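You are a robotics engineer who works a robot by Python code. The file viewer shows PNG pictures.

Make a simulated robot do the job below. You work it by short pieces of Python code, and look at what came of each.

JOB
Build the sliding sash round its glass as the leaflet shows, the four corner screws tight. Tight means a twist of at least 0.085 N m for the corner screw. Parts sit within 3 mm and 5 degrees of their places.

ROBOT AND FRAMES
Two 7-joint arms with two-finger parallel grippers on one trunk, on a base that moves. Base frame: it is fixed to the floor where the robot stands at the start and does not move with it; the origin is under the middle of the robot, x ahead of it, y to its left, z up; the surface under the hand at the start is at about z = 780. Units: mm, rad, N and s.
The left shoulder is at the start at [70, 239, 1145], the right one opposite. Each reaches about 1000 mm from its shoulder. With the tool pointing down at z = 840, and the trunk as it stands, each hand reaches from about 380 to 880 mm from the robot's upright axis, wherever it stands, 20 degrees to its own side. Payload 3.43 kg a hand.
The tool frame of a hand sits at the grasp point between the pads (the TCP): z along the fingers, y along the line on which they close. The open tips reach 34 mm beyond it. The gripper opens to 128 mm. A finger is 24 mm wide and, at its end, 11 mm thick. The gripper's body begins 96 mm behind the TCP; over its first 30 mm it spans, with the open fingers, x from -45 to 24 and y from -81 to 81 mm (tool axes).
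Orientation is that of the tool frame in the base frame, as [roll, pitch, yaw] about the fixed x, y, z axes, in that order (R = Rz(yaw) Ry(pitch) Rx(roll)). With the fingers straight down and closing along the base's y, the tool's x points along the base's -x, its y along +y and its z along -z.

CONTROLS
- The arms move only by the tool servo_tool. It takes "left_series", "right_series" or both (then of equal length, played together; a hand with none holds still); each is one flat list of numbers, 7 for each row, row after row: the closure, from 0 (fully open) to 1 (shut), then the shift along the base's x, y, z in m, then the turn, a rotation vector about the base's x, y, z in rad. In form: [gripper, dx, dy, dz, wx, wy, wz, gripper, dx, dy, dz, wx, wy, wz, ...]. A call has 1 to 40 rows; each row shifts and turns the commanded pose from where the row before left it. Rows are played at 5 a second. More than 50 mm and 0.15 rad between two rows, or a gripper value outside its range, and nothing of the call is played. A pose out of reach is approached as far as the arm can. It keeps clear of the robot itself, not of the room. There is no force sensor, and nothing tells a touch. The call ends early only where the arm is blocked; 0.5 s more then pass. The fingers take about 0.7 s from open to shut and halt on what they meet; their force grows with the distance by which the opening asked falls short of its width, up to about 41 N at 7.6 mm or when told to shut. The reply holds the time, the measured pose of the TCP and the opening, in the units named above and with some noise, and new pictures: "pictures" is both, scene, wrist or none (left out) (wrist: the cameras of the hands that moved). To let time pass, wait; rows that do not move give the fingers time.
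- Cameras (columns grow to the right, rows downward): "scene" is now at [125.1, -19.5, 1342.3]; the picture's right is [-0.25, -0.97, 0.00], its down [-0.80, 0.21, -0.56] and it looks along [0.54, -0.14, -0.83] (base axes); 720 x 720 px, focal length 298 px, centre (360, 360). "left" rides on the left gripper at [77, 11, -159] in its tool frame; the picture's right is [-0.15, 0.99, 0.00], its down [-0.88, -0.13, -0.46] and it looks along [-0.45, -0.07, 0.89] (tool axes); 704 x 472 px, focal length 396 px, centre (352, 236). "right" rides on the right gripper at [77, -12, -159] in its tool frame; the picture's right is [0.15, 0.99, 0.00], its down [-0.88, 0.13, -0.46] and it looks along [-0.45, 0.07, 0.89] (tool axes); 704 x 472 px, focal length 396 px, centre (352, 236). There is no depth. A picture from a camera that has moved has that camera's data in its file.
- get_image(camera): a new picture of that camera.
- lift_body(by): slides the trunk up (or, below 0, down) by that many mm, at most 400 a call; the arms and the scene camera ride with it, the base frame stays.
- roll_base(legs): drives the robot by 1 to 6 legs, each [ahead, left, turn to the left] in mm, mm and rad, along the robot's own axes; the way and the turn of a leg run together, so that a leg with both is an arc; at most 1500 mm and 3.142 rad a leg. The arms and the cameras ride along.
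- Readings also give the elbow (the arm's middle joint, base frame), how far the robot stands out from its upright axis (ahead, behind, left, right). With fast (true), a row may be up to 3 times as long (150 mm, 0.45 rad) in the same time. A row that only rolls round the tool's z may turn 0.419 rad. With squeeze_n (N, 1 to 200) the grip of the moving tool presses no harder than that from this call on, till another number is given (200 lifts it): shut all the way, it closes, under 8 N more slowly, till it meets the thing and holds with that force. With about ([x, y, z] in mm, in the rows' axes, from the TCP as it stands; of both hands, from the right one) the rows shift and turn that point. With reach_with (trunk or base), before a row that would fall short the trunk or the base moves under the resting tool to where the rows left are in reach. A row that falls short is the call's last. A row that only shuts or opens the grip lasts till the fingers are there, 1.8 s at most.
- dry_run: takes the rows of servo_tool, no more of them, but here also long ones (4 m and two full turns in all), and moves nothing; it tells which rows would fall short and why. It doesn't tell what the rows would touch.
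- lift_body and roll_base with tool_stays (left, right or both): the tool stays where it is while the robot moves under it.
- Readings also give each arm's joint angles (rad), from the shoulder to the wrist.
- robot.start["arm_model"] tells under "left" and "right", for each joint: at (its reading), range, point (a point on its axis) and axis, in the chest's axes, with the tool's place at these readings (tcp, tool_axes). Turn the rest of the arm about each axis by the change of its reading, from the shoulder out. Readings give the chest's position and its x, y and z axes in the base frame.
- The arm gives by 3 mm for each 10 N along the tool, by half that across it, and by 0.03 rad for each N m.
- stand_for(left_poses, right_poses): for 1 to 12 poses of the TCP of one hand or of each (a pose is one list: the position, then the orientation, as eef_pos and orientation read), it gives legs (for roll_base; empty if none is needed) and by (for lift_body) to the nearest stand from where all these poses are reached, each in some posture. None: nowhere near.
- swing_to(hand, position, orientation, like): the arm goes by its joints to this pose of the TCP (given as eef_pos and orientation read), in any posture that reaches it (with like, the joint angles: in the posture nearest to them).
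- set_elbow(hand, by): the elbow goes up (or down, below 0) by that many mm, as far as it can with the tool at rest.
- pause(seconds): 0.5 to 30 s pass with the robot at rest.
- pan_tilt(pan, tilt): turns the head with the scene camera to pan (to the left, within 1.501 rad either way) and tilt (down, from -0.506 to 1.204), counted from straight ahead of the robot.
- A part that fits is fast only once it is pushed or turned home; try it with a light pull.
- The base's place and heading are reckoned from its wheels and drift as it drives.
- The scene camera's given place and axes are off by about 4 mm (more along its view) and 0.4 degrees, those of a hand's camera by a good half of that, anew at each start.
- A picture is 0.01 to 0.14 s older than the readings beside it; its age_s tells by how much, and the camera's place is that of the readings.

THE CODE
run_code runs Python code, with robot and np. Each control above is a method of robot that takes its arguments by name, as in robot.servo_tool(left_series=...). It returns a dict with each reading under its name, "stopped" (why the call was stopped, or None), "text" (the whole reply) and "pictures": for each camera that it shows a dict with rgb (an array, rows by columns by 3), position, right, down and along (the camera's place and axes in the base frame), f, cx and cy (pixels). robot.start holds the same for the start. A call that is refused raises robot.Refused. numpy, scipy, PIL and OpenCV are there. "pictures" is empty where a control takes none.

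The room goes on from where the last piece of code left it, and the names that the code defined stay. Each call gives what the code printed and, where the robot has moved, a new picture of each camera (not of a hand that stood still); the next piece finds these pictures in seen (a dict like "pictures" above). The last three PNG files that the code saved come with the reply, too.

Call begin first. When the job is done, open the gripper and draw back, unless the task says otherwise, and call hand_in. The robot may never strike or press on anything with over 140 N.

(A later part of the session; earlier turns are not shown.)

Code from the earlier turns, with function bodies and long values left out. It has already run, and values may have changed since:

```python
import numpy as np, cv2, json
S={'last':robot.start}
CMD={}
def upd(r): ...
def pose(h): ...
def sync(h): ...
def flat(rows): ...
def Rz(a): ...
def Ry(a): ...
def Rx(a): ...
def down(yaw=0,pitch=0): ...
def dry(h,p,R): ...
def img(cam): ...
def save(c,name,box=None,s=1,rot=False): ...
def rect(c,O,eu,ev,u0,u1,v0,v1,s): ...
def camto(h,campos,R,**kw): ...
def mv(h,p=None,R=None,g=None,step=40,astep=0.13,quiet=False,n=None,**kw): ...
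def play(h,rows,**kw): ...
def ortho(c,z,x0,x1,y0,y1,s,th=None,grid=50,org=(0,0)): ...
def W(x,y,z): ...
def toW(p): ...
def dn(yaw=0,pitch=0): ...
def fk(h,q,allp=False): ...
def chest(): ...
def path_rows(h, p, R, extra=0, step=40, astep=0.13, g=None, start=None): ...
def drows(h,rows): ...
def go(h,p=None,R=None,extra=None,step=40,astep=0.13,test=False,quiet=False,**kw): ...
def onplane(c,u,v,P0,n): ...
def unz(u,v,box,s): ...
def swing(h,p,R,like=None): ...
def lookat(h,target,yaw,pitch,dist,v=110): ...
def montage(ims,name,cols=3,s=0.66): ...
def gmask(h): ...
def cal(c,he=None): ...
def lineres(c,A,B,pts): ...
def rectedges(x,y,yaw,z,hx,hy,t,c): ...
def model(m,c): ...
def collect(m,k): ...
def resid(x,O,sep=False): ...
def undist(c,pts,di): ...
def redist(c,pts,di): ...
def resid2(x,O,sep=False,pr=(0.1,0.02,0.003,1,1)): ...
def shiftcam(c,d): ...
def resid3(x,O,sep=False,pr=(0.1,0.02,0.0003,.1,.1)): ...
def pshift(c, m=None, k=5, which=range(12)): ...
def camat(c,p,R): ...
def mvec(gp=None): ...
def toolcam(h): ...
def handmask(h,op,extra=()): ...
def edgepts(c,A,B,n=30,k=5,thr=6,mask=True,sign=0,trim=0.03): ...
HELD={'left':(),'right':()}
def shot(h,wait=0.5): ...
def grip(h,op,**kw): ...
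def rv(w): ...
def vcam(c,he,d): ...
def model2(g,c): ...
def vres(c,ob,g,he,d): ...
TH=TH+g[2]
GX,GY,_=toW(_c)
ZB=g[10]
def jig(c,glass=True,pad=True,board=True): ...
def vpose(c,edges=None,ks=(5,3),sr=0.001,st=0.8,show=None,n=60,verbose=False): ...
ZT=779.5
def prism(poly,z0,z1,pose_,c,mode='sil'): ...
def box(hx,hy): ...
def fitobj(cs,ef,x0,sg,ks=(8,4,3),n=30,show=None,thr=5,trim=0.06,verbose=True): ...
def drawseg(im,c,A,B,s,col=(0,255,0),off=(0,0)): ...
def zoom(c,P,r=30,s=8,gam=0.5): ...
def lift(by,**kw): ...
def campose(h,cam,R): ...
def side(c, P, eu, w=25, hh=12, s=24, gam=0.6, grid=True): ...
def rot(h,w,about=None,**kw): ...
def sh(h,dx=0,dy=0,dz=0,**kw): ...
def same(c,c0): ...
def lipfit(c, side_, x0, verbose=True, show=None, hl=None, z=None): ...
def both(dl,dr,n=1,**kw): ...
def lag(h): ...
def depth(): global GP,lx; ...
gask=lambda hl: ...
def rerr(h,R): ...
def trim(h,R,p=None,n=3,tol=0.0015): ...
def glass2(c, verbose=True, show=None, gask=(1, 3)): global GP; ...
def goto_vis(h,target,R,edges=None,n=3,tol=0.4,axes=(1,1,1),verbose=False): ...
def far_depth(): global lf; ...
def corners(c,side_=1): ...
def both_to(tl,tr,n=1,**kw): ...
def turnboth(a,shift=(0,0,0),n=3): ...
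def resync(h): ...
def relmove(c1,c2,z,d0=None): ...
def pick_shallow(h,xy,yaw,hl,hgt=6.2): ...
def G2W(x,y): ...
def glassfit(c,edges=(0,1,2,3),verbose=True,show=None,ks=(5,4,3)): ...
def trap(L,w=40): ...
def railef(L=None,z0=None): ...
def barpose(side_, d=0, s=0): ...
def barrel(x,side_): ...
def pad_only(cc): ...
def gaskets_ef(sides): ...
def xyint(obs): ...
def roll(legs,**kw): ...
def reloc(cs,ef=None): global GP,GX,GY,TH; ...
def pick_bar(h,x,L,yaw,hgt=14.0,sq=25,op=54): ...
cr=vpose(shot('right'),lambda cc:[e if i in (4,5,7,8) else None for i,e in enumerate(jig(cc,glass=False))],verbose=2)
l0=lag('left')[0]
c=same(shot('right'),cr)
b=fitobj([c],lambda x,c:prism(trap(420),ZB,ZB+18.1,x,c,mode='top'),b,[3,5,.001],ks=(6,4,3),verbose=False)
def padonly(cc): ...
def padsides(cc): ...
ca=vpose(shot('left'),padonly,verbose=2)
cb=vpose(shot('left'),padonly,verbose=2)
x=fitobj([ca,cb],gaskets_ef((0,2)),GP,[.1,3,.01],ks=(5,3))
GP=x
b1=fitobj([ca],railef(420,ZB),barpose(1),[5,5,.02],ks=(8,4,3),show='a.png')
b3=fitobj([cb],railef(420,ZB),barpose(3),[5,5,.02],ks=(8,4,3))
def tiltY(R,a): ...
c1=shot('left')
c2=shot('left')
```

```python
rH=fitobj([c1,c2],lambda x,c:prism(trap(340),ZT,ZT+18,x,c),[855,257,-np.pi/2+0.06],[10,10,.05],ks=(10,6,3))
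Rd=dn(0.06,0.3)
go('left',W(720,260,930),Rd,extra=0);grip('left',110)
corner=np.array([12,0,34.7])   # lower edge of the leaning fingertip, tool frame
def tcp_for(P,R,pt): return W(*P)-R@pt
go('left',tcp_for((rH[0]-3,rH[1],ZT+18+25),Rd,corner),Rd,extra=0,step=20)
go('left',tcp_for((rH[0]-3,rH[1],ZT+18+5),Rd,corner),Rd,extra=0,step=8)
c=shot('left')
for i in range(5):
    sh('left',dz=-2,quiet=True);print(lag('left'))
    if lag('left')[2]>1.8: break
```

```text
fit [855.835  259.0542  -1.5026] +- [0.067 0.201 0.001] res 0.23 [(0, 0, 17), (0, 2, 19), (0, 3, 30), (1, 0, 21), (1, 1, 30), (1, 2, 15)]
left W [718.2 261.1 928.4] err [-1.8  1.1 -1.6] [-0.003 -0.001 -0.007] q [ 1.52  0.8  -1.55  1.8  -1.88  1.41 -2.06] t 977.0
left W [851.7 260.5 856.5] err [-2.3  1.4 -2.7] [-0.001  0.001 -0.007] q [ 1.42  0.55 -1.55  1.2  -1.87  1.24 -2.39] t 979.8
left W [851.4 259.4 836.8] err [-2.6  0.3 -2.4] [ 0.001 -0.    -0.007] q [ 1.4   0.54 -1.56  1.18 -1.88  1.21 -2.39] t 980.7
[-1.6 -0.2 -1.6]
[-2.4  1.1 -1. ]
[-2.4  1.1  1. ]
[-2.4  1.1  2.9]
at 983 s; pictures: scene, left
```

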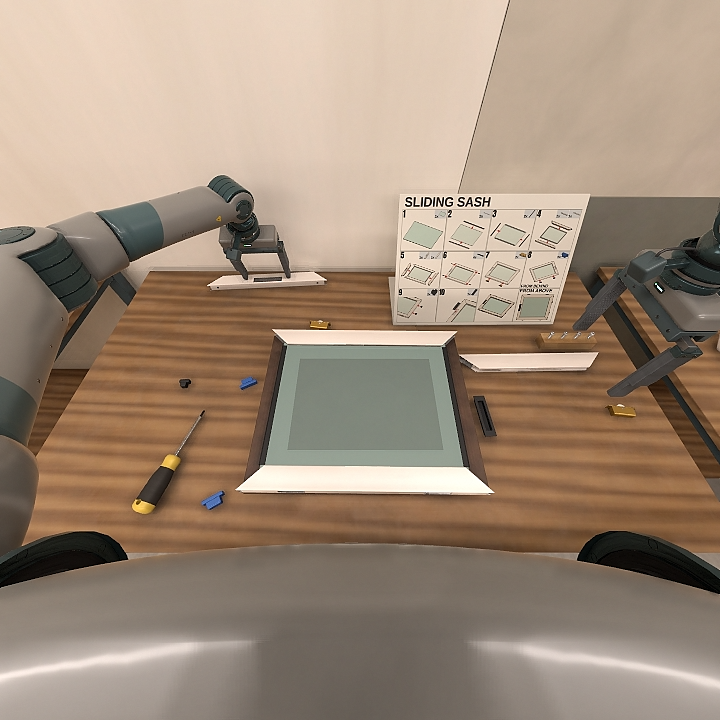

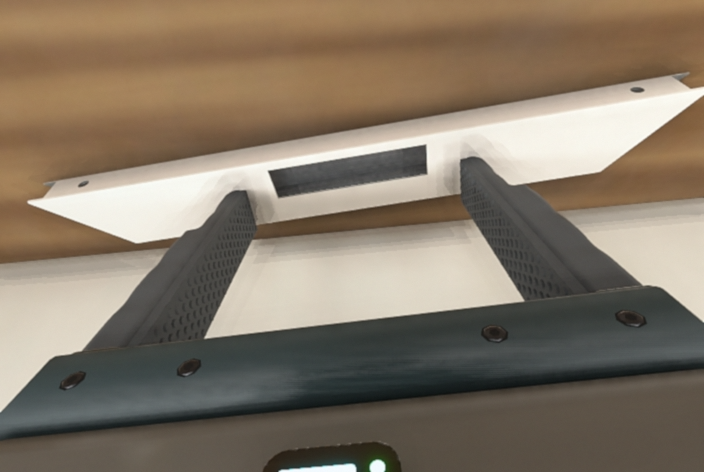

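```python
import inspect
print(pose('left'),pose('right'))
```

```text
(array([889.2,  48.7, 834.1]), array([[-0.9377,  0.1863,  0.2933],
       [ 0.178 ,  0.9825, -0.0551],
       [-0.2984,  0.0006, -0.9544]])) (array([ 356.2, -521.7,  978.8]), array([[ 0.2365,  0.9716,  0.0013],
       [ 0.9716, -0.2365, -0.0013],
       [-0.001 ,  0.0016, -1.    ]]))
at 983 s; pictures: none, as the robot has not moved
```

```python
c=shot('left');save(c['rgb'],'a.png');save(img('scene')['rgb'],'b.png')
```

```text
at 984 s; pictures: scene, a.png, b.png
```

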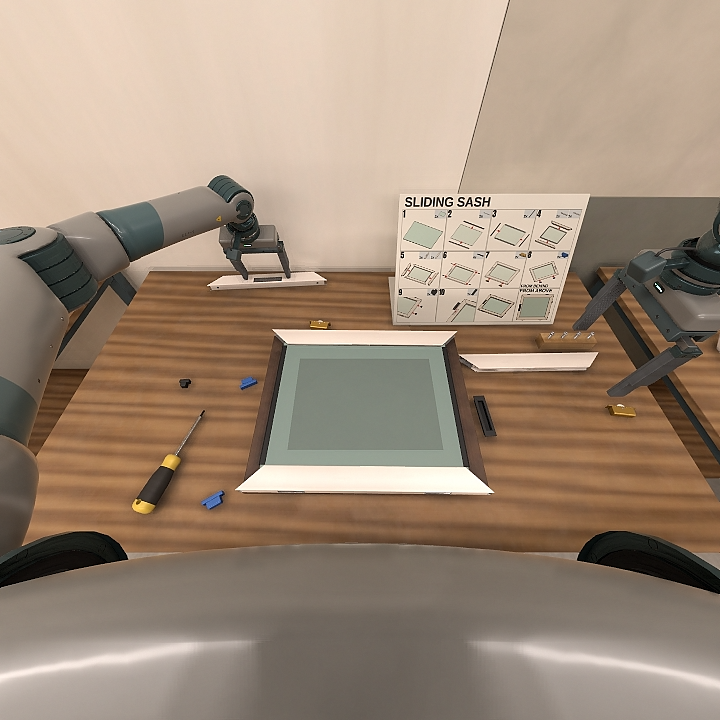

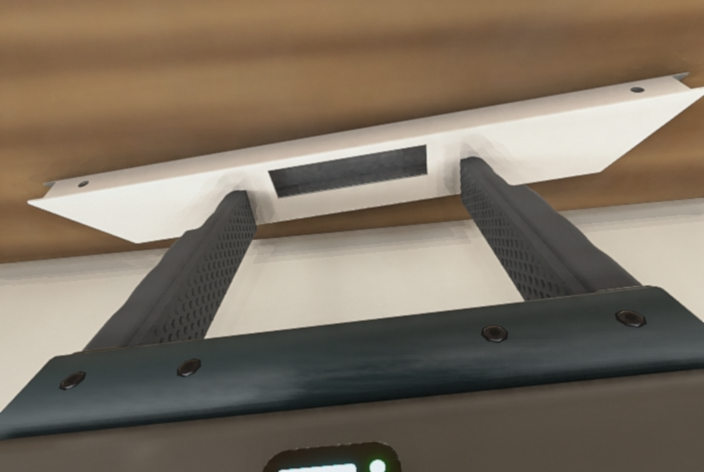

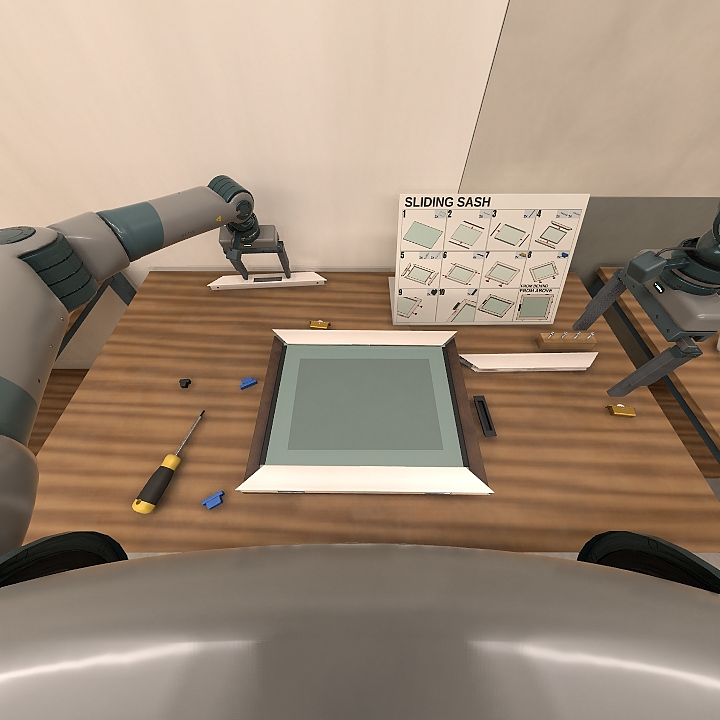

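```python
sh('left',dx=-30,step=10);print(lag('left'))
c=shot('left');save(c['rgb'],'a.png')
```

```text
left at [862.5  54.7 833. ] err [0.4 0.4 1.8] [-0.002 -0.007 -0.009] open 109.9 t 984.8
[0.3 0.5 1.8]
at 985 s; pictures: scene, left, a.png
```

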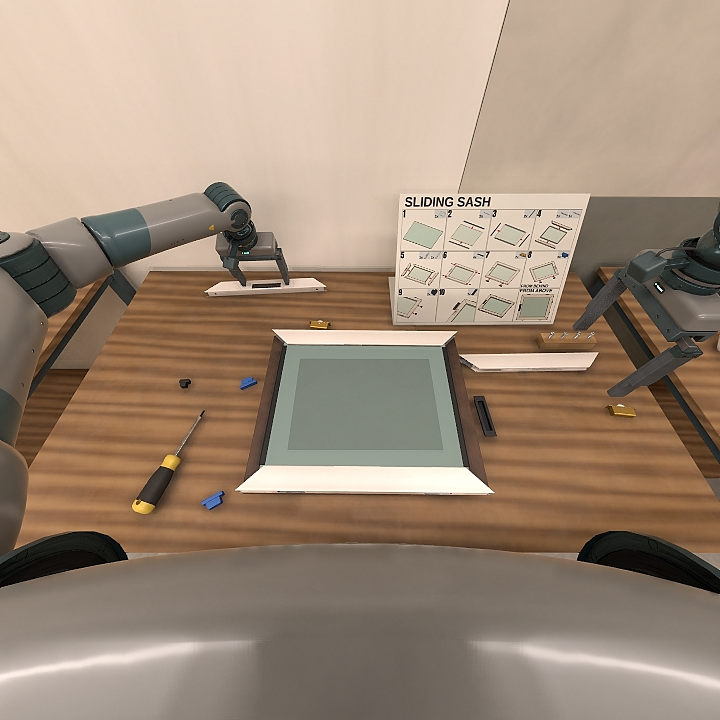

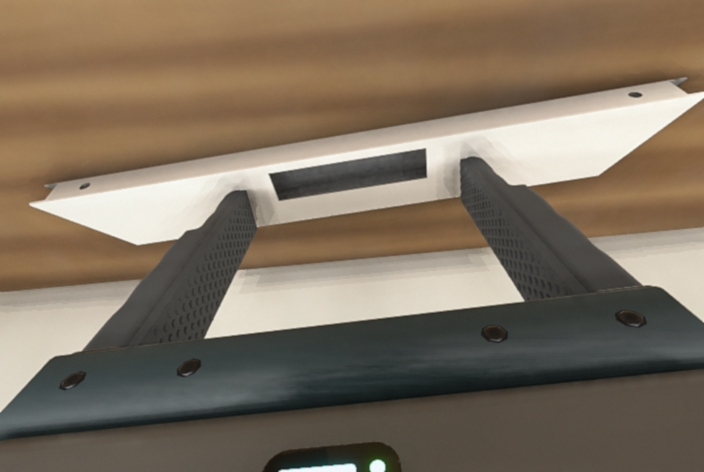

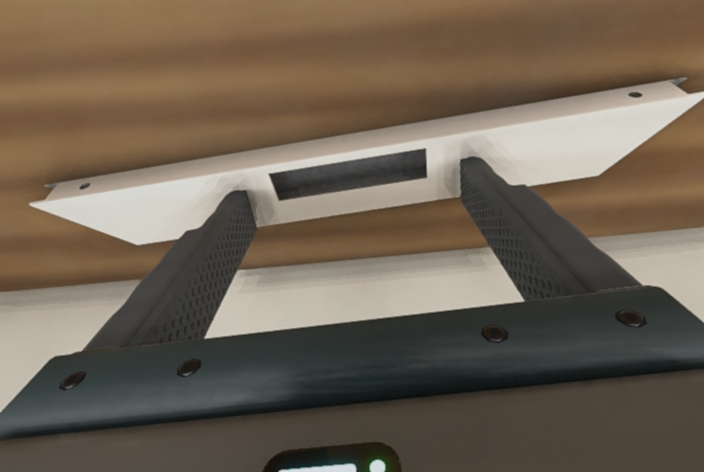

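```python
sh('left',dz=-0.7,quiet=True);sh('left',dx=-75,step=10);print(lag('left'))
sh('left',dz=30,step=10,quiet=True)
p=toW(CMD['left'][0]);print(p)
go('left',W(750,259,ZT+34.7+90),dn(0.06,0.1),extra=0)
c=shot('left');rH=fitobj([c],railef(340),[752,259,-1.5026],[8,8,.05],ks=(14,6,3),show='a.png')
```

```text
left at [787.4  72.4 833.9] err [-1.9  0.2  3.4] [-0.001 -0.006 -0.005] open 109.9 t 987.7
[-1.9 -0.3  3.4]
[749.0423 259.1267 860.4964]
left W [748.3 261.1 902.4] err [-1.7  2.1 -1.8] [-0.002  0.001 -0.009] q [ 1.49  0.68 -1.54  1.5  -1.71  1.48 -2.27] t 989.6
fit [756.4361 259.0366  -1.4952] +- [0.097 0.406 0.003] res 0.2 [(0, 1, 30), (0, 2, 20), (0, 3, 30)]
at 990 s; pictures: scene, left, a.png
```

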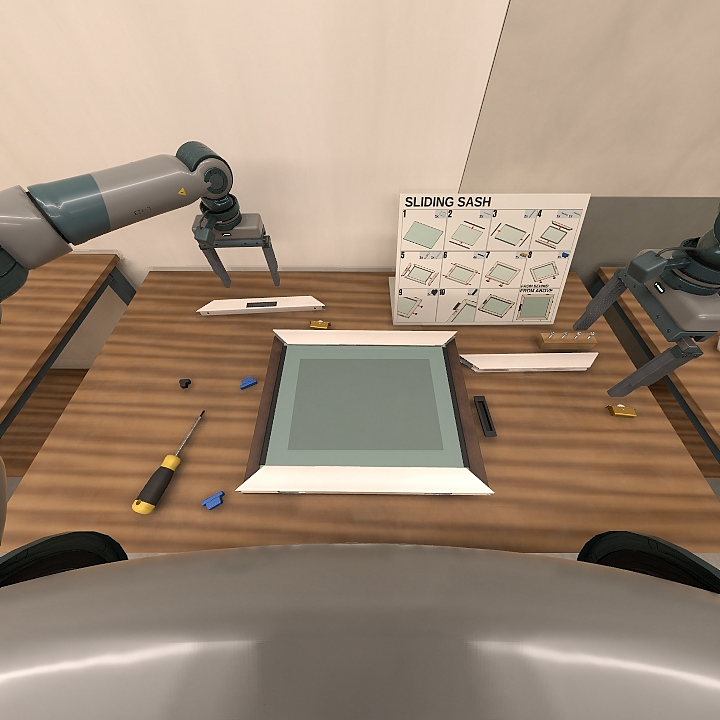

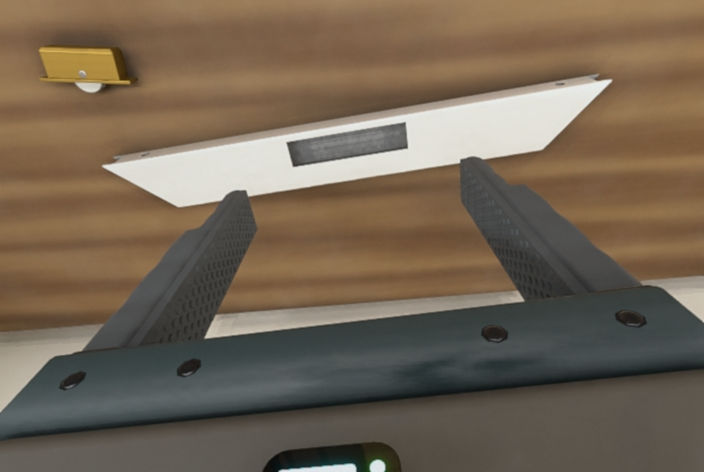

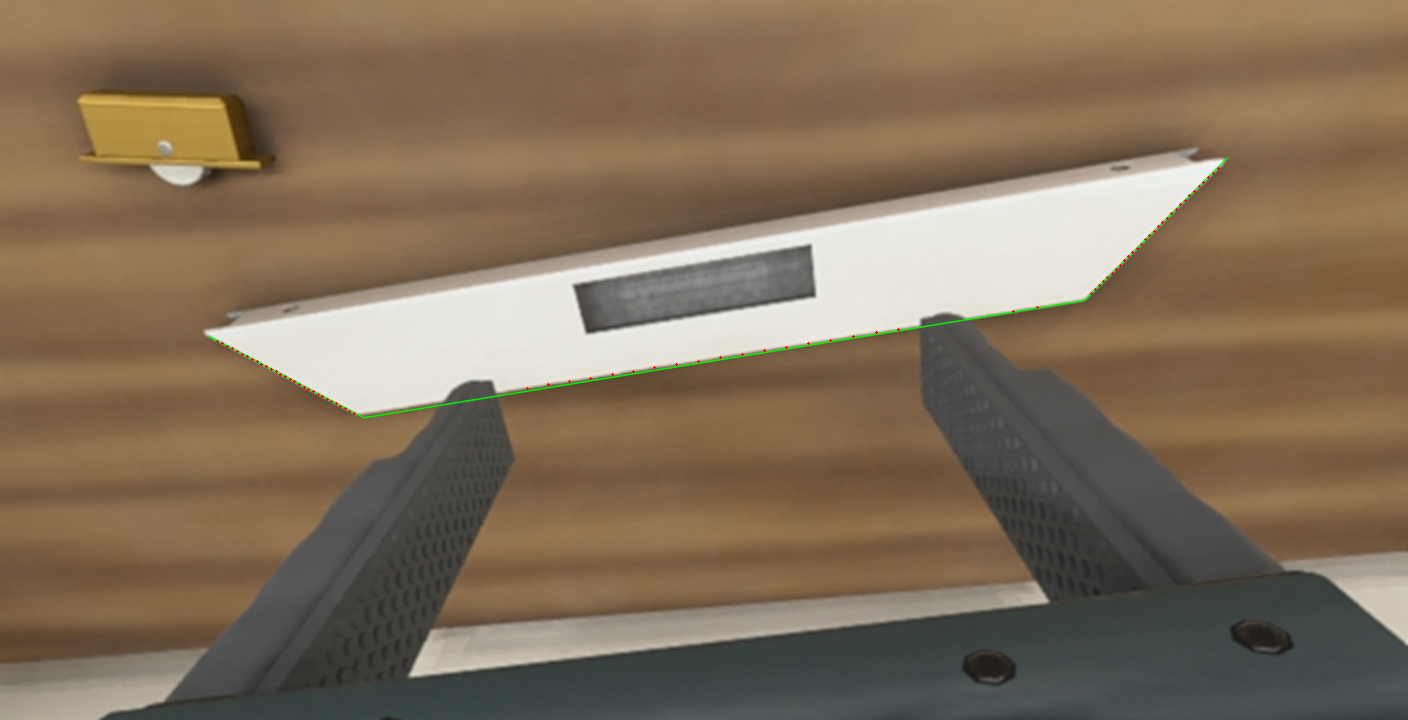

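```python
yaw=rH[2]+np.pi
go('left',W(*rH[:2],ZT+34.7+90),dn(yaw),extra=0)
dRH,hgH=pick_bar('left',rH,340,yaw)
c=shot('left');save(c['rgb'],'a.png')
```

```text
left W [755.1 259.6 902.2] err [-1.3  0.5 -2. ] [ 0.     0.001 -0.004] q [ 1.48  0.62 -1.5   1.36 -1.65  1.57 -0.76] t 993.3
lateral 0.67 dyaw -0.0064
1 [754.8 261.3 813.6] [ 0.04  0.46 -2.42]
-1 [754.5 261.3 813.5] [-0.42 -0.06 -0.06]
 up 14.0 12.8 826.5
 up 15.08 12.93 826.6
 up 16.04 14.19 829.1
open 39.6 rot [ 0.0008  0.0027 -0.0059] tcp [754.6 258.7 829.4]
open 39.6
at 1006 s; pictures: scene, left, a.png
```

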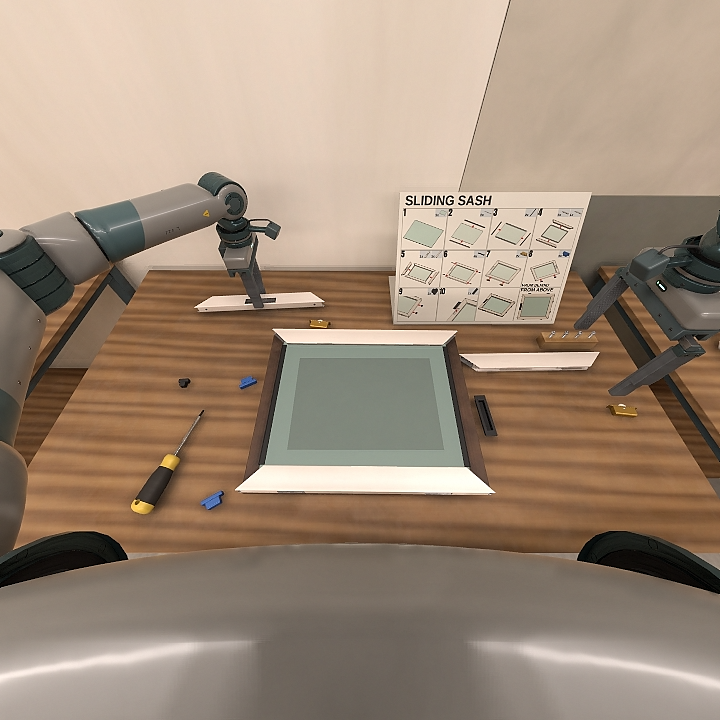

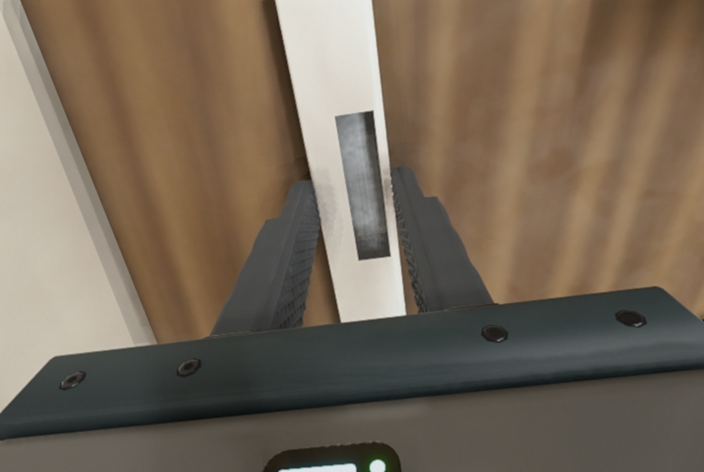

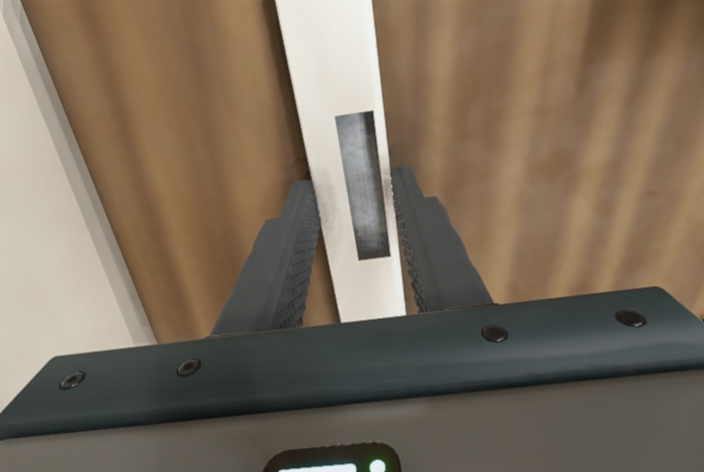

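```python
sh('left',dz=95,step=20,quiet=True)
z=toW(CMD['left'][0])[2]
go('left',W(620,440,z),step=20,extra=0,quiet=True)
go('left',W(560,480,z),dn(0)@dRH,step=20,astep=0.1,extra=0)
go('left',W(560,490,ZT+34.7+hgH+12),step=20,extra=0)
print(S['last']['left_opening'])
```

```text
left W [557.  481.  933.8] err [-3.   1.  -1.4] [-0.001  0.005 -0.006] q [ 1.48  1.3  -1.47  1.9  -1.59  1.6  -2.56] t 1014.3
left W [556.6 490.8 838.5] err [-3.4  0.8 -1.9] [-0.001  0.005 -0.005] q [ 1.37  1.29 -1.59  1.85 -1.68  1.39 -2.58] t 1016.2
39.6
at 1016 s; pictures: scene, left
```

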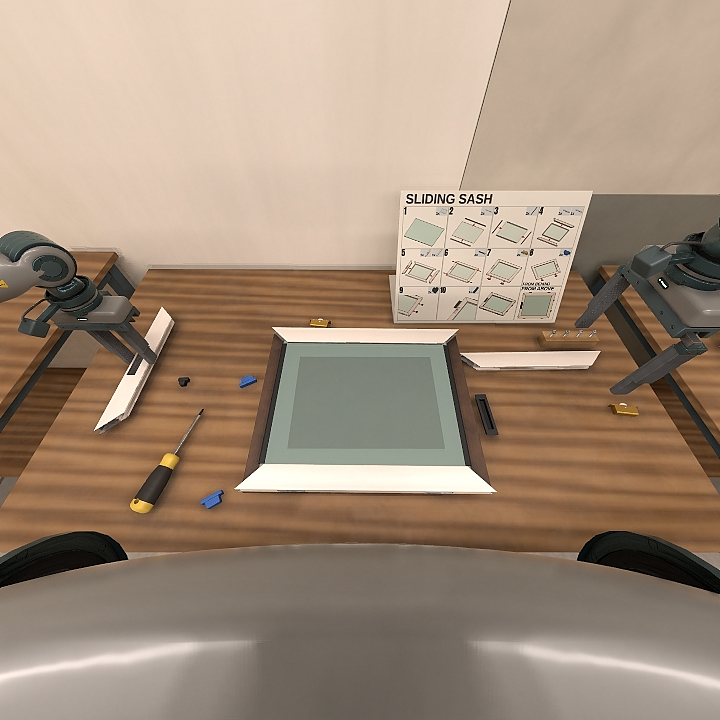

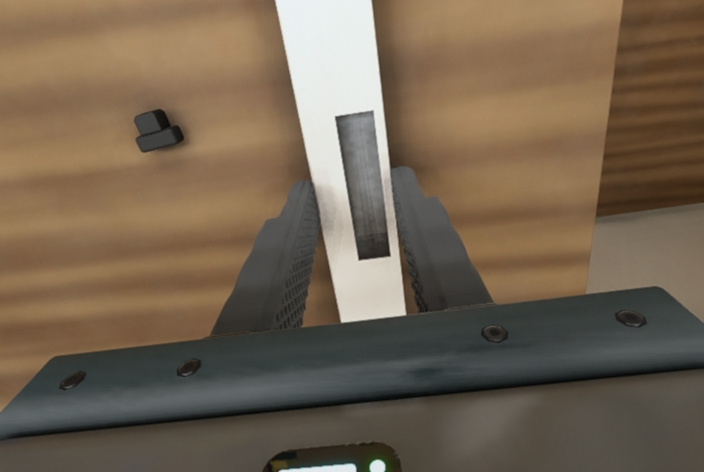

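```python
sh('left',dz=-8,step=4,quiet=True);sh('left',dz=-3.5,step=2)
grip('left',60,squeeze_n=200);HELD['left']=()
sh('left',dz=30,step=15,quiet=True)
go('left',W(560,400,1000),dn(0),extra=0);grip('left',128)
r=S['last'];print(r['robot x, y, heading'],TH)
roll([[-115,0,0]])
print(toW(pose('left')[0]),toW(pose('right')[0]))
```

```text
left at [658.9 342.8 828.4] err [-2.1  1.1 -0.5] [-0.002  0.001 -0.005] open 39.6 t 1017.7
left W [559.1 399.1 998.5] err [-0.9 -0.9 -1.5] [ 0.001 -0.    -0.011] q [ 1.57  1.18 -1.4   2.   -1.51  1.72 -2.33] t 1020.7
[42.2, -15.2, -0.243] -0.24180163902089147
base [-75.5  -0.7   0. ] -0.238
[ 440.9204  400.9436 1000.4   ] [ 352.725  -418.7206  979.3   ]
at 1023 s; pictures: scene, right, left
```

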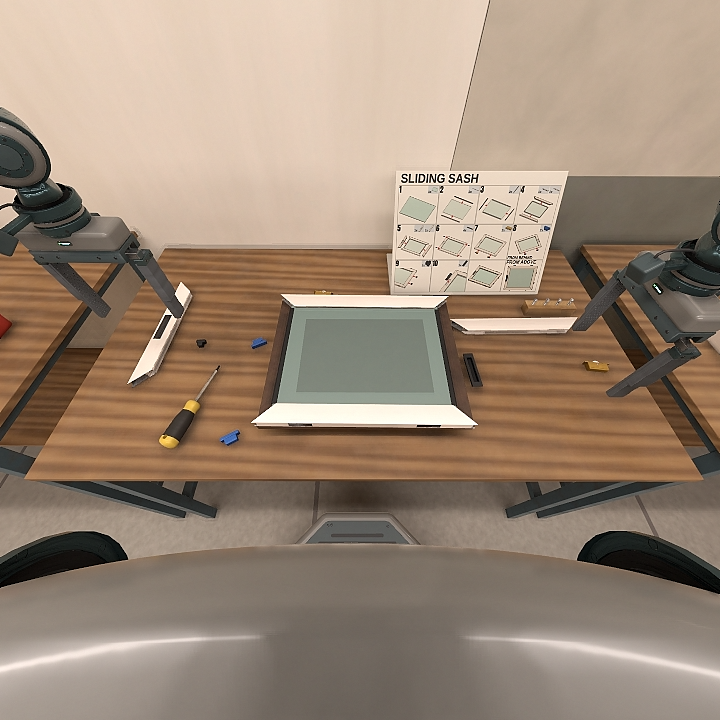

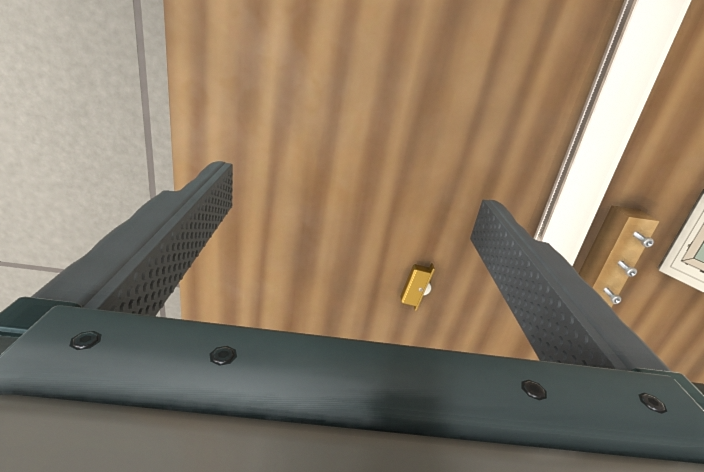

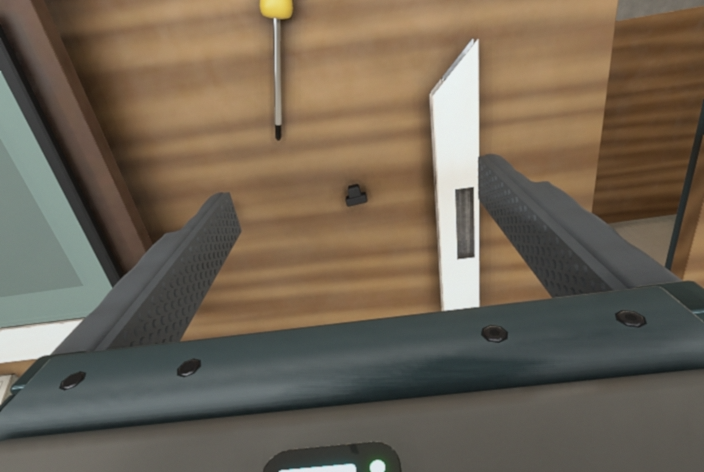

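```python
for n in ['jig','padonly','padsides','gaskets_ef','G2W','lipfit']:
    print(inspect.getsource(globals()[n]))
cs=[]
for (x,y,yw) in [(440,60,0),(440,-40,np.pi/2),(440,40,np.pi),(440,-60,0.0+np.pi*1.25)]:
    go('left',W(x,y,1000),dn(yw),extra=0,quiet=True);cs.append(shot('left'))
reloc(cs)
montage(cs,'a.png',cols=2,s=1)
```

```text
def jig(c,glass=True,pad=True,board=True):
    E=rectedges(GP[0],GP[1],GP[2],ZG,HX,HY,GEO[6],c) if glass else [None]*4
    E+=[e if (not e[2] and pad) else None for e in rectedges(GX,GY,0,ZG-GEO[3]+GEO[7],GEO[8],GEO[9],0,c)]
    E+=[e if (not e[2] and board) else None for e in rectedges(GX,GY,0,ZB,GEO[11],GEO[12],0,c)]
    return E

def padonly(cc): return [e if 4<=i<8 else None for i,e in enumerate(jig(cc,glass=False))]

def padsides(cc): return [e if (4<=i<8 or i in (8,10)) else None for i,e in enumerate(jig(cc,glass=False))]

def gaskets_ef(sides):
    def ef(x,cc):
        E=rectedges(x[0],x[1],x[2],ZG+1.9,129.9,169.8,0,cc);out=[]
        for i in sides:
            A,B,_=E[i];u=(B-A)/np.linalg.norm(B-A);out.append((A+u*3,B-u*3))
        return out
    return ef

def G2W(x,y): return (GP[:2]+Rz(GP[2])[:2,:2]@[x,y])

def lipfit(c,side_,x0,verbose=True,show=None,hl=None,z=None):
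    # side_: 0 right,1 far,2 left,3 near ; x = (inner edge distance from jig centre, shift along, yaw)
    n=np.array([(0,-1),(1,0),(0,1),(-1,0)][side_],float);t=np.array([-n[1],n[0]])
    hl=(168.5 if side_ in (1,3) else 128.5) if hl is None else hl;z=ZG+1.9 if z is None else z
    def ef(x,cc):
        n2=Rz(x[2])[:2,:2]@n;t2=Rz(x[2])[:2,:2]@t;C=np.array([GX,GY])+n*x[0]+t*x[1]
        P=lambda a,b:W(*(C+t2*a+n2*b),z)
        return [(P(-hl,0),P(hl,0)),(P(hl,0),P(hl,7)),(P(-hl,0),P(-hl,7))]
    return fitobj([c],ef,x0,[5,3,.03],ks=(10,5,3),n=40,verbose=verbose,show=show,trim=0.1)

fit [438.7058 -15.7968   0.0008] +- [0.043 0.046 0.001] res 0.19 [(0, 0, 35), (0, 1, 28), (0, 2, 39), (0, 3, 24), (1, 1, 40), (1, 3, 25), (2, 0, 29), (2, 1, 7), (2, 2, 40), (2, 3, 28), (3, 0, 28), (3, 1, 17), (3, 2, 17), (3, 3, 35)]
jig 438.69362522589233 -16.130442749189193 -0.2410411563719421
at 1037 s; pictures: scene, left, a.png
```

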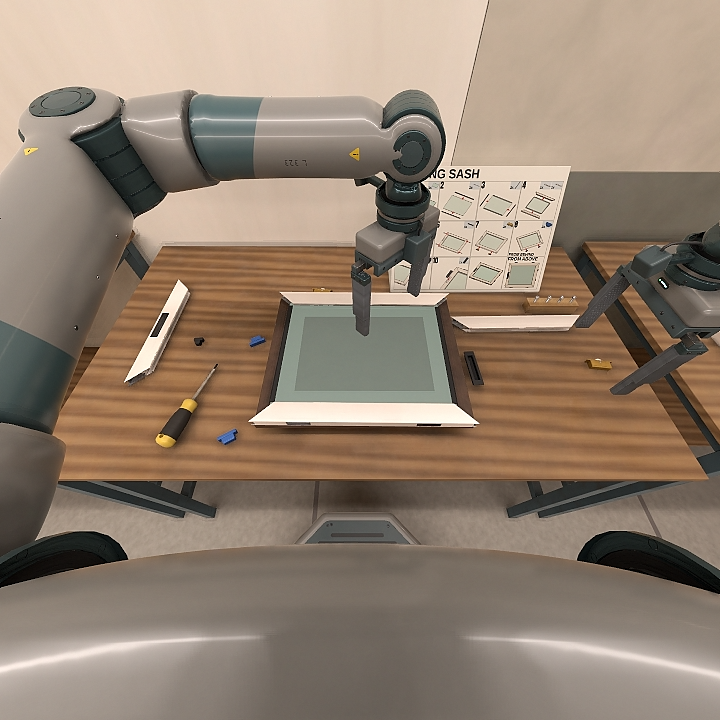

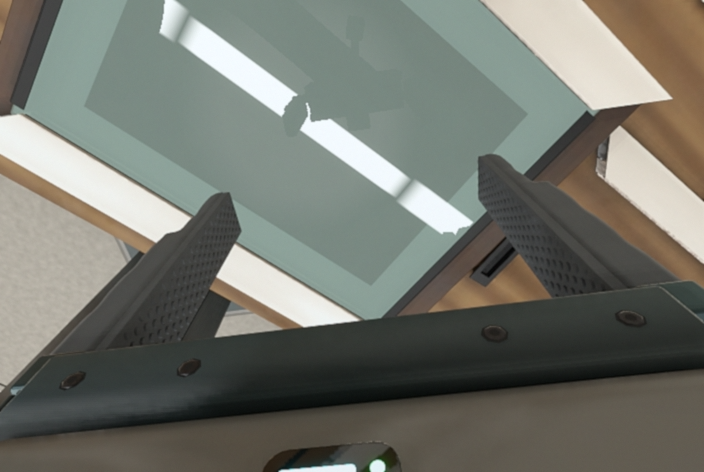

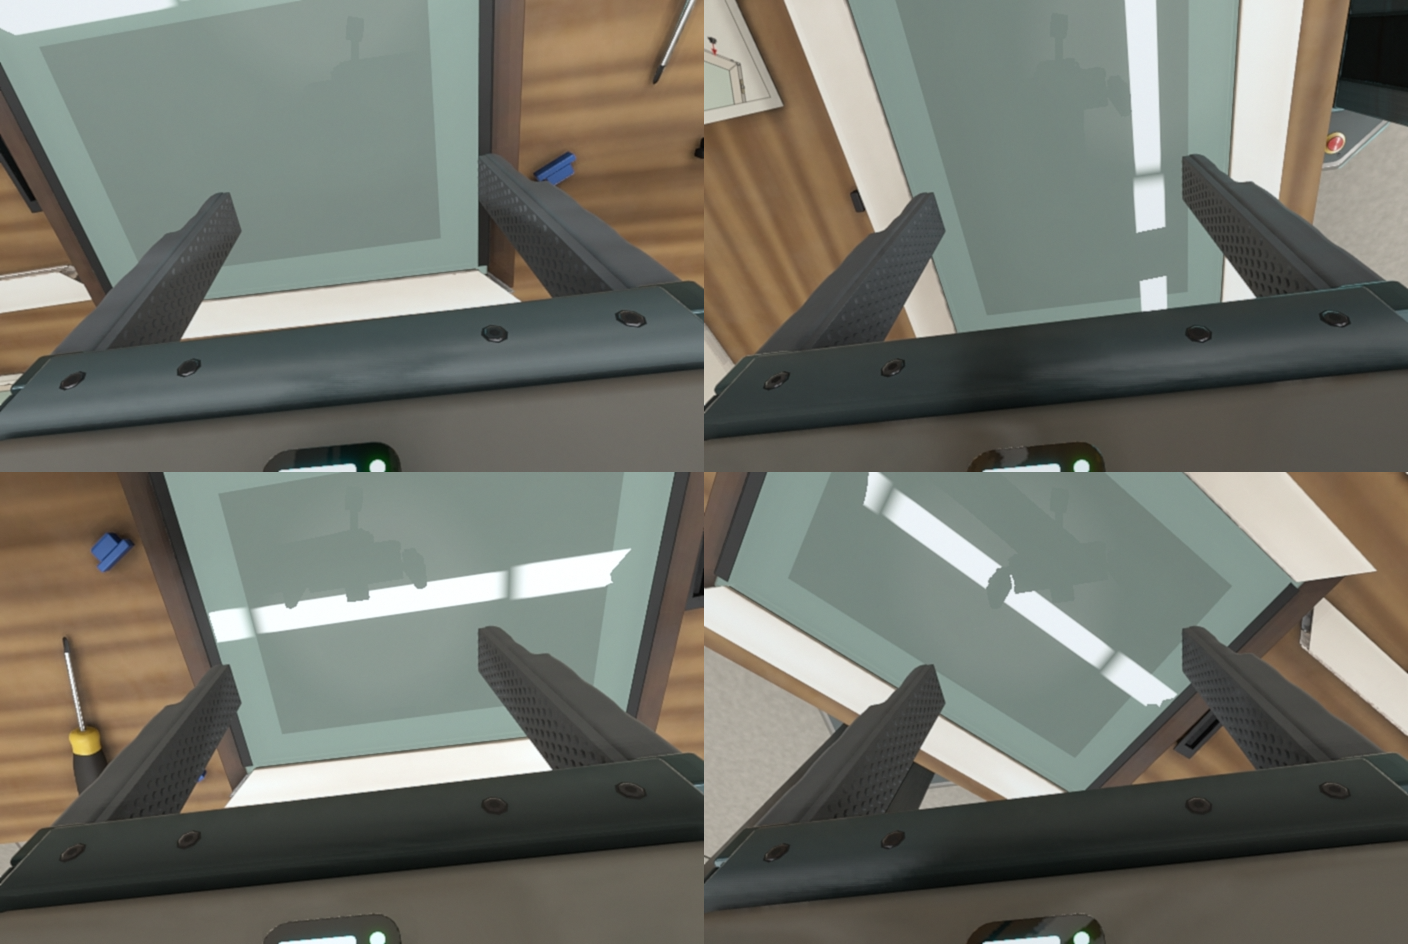

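```python
cv=[vpose(c,padonly) for c in cs]
for sd in (1,3):
    x=fitobj(cv,railef(420,ZB),barpose(sd),[3,3,.02],ks=(6,4,3));print(sd,x,barrel(x,sd))
x=fitobj(cv,gaskets_ef([0,2]),GP,[3,3,.02],ks=(6,4,3));print('GP',GP,x)
grip('right',128)
ZP=ZB+34.7+3
pf=G2W(170+11.5+6,0);pn=G2W(-170-11.5-6,0)
go('left',W(*pf,ZP+60),dn(GP[2]),extra=None,test=True)
go('right',W(*pn,ZP+60),dn(GP[2]-np.pi),extra=None,test=True)
print(S['last']['left_joint angles'],S['last']['right_joint angles'])
```

```text
fit [589.112  -17.169    1.5568] +- [0.254 0.242 0.002] res 0.12 [(1, 0, 12), (3, 0, 6), (3, 3, 30)]
1 [589.112  -17.169    1.5568] [ 0.3335 -0.7257 -0.0039]
fit [288.8218 -13.395    4.705 ] +- [0.129 3.    0.002] res 0.09 [(1, 0, 10), (3, 0, 14)]
3 [288.8218 -13.395    4.705 ] [-0.0205 -0.0001  0.0028]
fit [438.7943 -14.8535  -0.0098] +- [3.    0.064 0.001] res 0.15 [(0, 0, 22), (0, 1, 17), (2, 0, 20), (2, 1, 21), (3, 0, 19), (3, 1, 10)]
GP [438.7936 -14.9174  -0.0102] [438.7943 -14.8535  -0.0098]
extra 0 left hand would fall short: row 12, 13, 14, 15, 16, 17, 18, 19 (row 12: joint 3, 7 at its end (1 is at the shoulder); short by 5.0 mm and 0.07 rad; another posture of the arm reaches the last pose; with reach_with the robot looks for a place from which the rows are in reach)
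ok extra 1
extra 0 right hand would fall short: row 7, 8, 9 (row 7: joint 4 at its end (1 is at the shoulder); short by 32.0 mm and 0.122 rad; another posture of the arm reaches the last pose; with reach_with the robot looks for a place from which the rows are in reach)
extra -1 right hand would fall short: row 18, 21, 29, 30, 31, 32, 33, 34, 35, 36, 37 (row 18: joint 4 at its end (1 is at the shoulder); short by 7.0 mm and 0.07 rad; another posture of the arm reaches the last pose; with reach_with the robot looks for a place from which the rows are in reach)
[1.693, 0.168, -1.538, 1.787, -1.443, 1.597, 2.405] [1.114, 1.339, -0.892, 2.251, -1.508, 1.813, -0.688]
at 1037 s; pictures: scene
```

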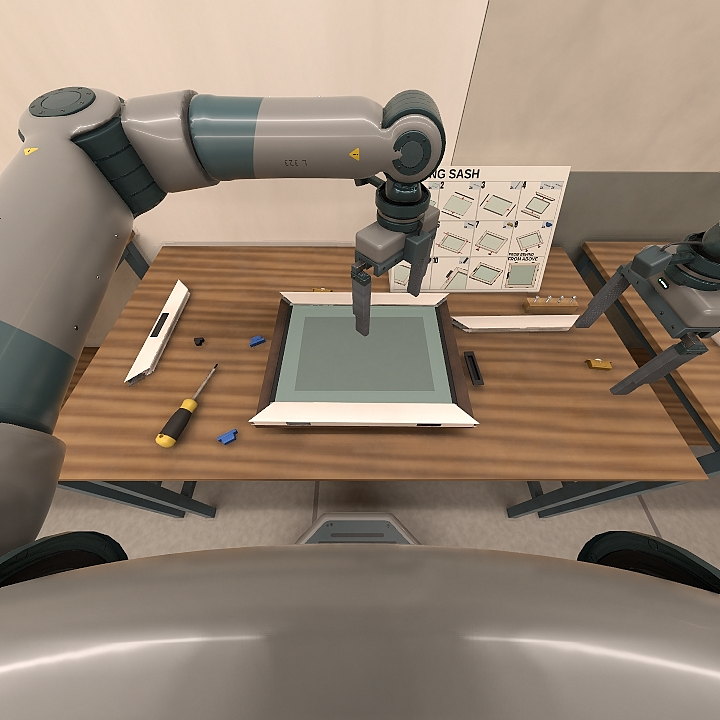

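```python
go('left',W(520,20,1000),dn(np.pi/2),extra=0,quiet=True)
go('left',W(*pf,ZP+60),dn(GP[2]),extra=0)
go('right',W(380,-230,980),dn(-np.pi*0.8),extra=0,quiet=True)
go('right',W(300,-30,960),dn(GP[2]-np.pi),extra=0,quiet=True)
go('right',W(*pn,ZP+60),dn(GP[2]-np.pi),extra=0)
both((0,0,-30),(0,0,-30),n=2)
cl=vpose(shot('left'),padonly,verbose=True);cr=vpose(shot('right'),padonly,verbose=True)
print(lag('left'),lag('right'))
```

```text
left W [628.2 -16.6 936.7] err [ 1.9  0.2 -0.5] [ 0.004  0.001 -0.001] q [ 1.55  0.12 -1.53  1.17 -1.61  1.6  -2.11] t 1044.4
right W [252.6 -14.  936.8] err [ 1.3 -1.  -0.4] [-0.003  0.001 -0.006] q [ 1.52  0.22 -1.49  2.44 -1.56  1.66  2.23] t 1049.9
vis tcp [629.17 -17.12 905.83] cmd [626.3 -16.8 907.2] d [-0.    0.4  -0.27] [ 0.1 -0.  -0.1] 
vis tcp [253.64 -13.34 907.35] cmd [251.3 -13.  907.2] d [ 0.    0.93 -0.65] [0.2 0.1 0.2] 
[ 2.9 -0.9 -1.2] [ 2.3 -1.3  0.8]
at 1052 s; pictures: scene, right, left
```

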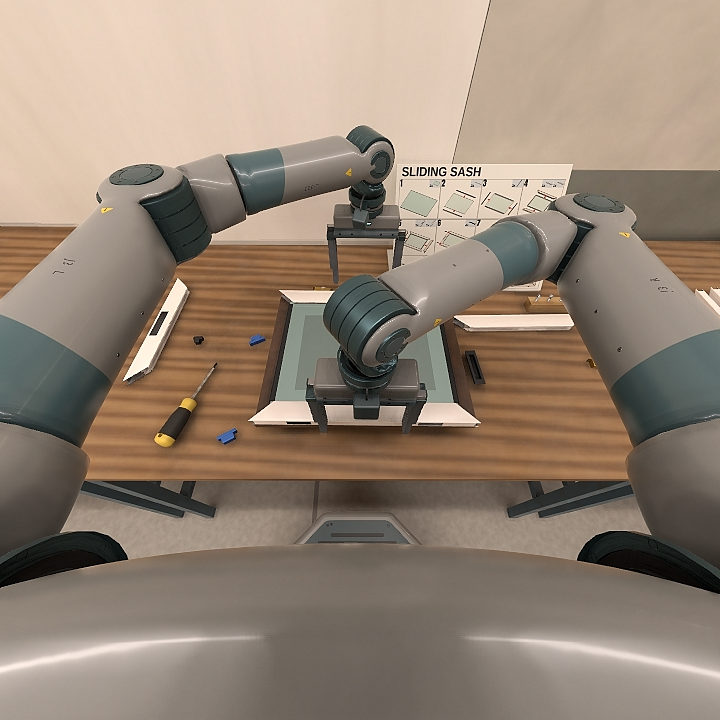

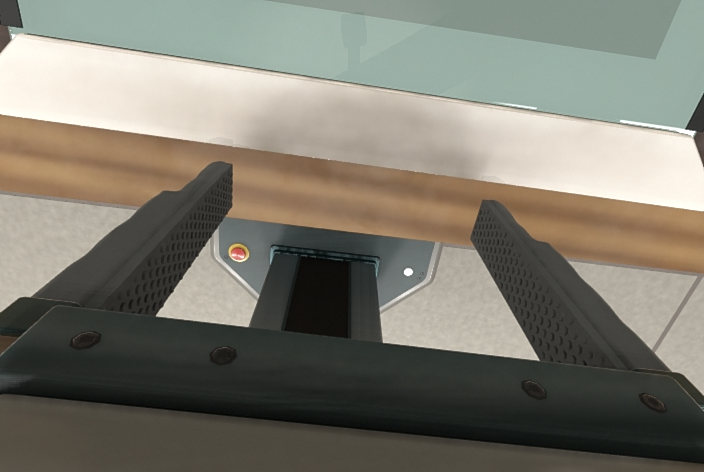

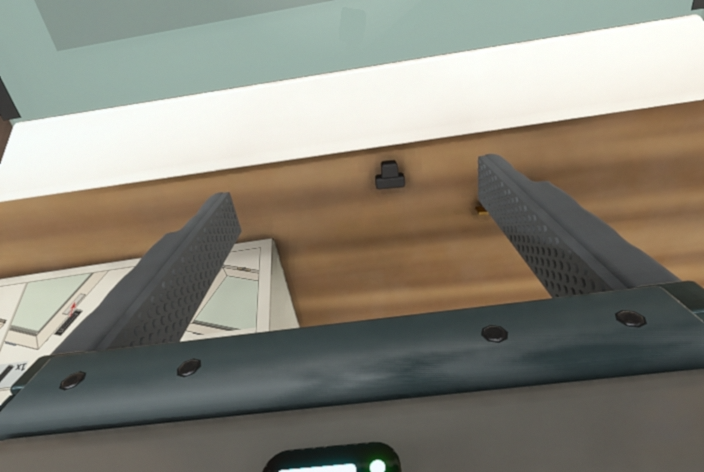

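```python
both((-2.6,0,0),(-2.6,0,0));both((0,0,-29),(0,0,-29),n=3)
def rep():
    cl=vpose(shot('left'),padonly);cr=vpose(shot('right',0),padonly)
    xf=fitobj([cl],railef(420,ZB),barpose(1),[3,3,.02],ks=(6,4,3),verbose=False);xn=fitobj([cr],railef(420,ZB),barpose(3),[3,3,.02],ks=(6,4,3),verbose=False)
    print('L',toW(cl['tcp'][0]).round(1),lag('left'),'R',toW(cr['tcp'][0]).round(1),lag('right'),'far',barrel(xf,1).round(3),'near',barrel(xn,3).round(3))
rep()
for i in range(5):
    both((-2.5,0,0),(2.5,0,0));rep()
```

```text
L [625.4 -17.  877. ] [ 1.8 -0.2 -1.2] R [249.7 -14.8 878.2] [ 1.  -1.8  0. ] far [-0.355  0.001 -0.002] near [0.279 0.    0.   ]
L [624.  -16.  876.9] [ 2.8  0.8 -1.3] R [253.1 -15.  879.3] [ 1.9 -2.   1.1] far [ 0.018 -0.    -0.002] near [0.349 0.    0.001]
L [622.5 -17.  877.1] [ 3.8 -0.2 -1.1] R [255.1 -14.1 878.5] [ 1.4 -1.1  0.3] far [ 1.01  -0.002 -0.002] near [0.011 0.    0.   ]
L [621.  -16.7 876.8] [ 4.9  0.1 -1.4] R [257.7 -15.1 877.4] [ 1.5 -2.1 -0.8] far [0.095 0.    0.003] near [-1.002 -0.     0.   ]
L [620.6 -16.6 877.2] [ 6.9  0.2 -1. ] R [257.8 -15.2 877.5] [-0.9 -2.2 -0.7] far [ 0.043 -0.    -0.   ] near [-0.911 -0.001  0.001]
L [619.7 -16.7 877.4] [ 8.5  0.1 -0.8] R [257.9 -15.3 877.6] [-3.3 -2.3 -0.6] far [-0.628 -0.002  0.003] near [-0.794  0.    -0.   ]
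at 1060 s; pictures: scene, right, left
```

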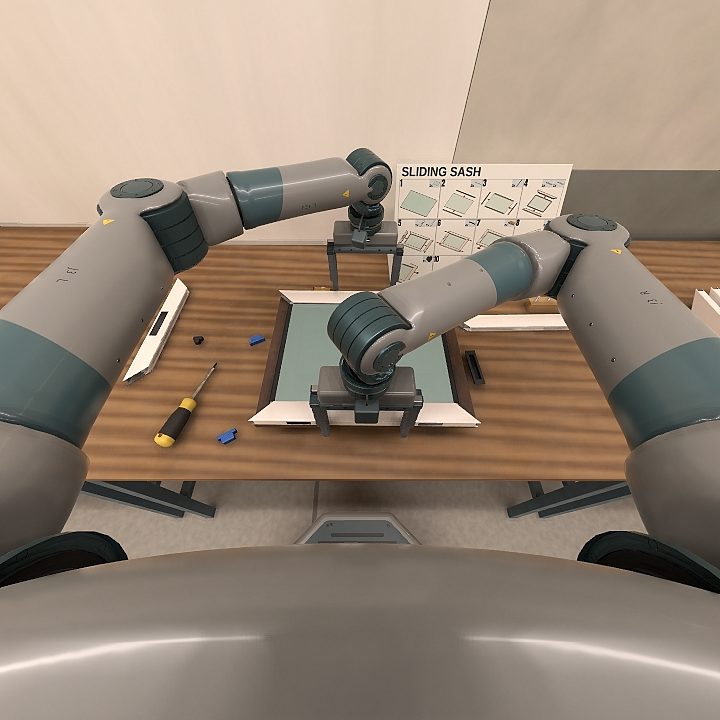

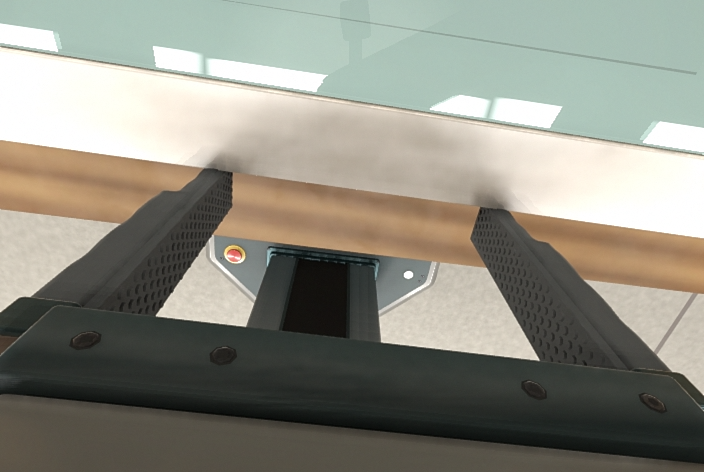

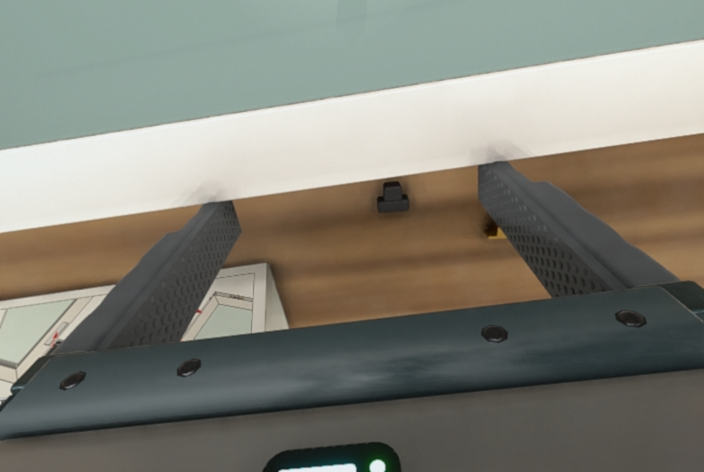

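```python
for i in range(2):
    both((-2.5,0,0),(2.5,0,0));rep()
both((17,0,0),(-17,0,0),n=6);rep()
both((0,0,70),(0,0,70),n=3);rep()
```

```text
L [619.4 -16.5 877.9] [10.8  0.3 -0.3] R [258.  -15.3 877.6] [-5.7 -2.2 -0.6] far [-0.557 -0.001  0.002] near [-0.718 -0.     0.   ]
L [619.2 -15.  879.7] [13.   1.8  1.5] R [258.1 -15.4 877.8] [-8.1 -2.4 -0.4] far [0.08  0.    0.004] near [-0.589 -0.002  0.004]
L [625.3 -17.  876.4] [ 2.2 -0.2 -1.8] R [252.  -14.  880.5] [ 2.8 -1.   2.3] far [-1.152 -0.006  0.005] near [-0.365 -0.002  0.005]
L [625.8 -16.4 946.7] [ 2.6  0.6 -1.6] R [250.  -13.9 949. ] [ 0.8 -1.4  1.1] far [-1.231  0.076  0.005] near [-0.006  0.717  0.005]
at 1065 s; pictures: scene, right, left
```

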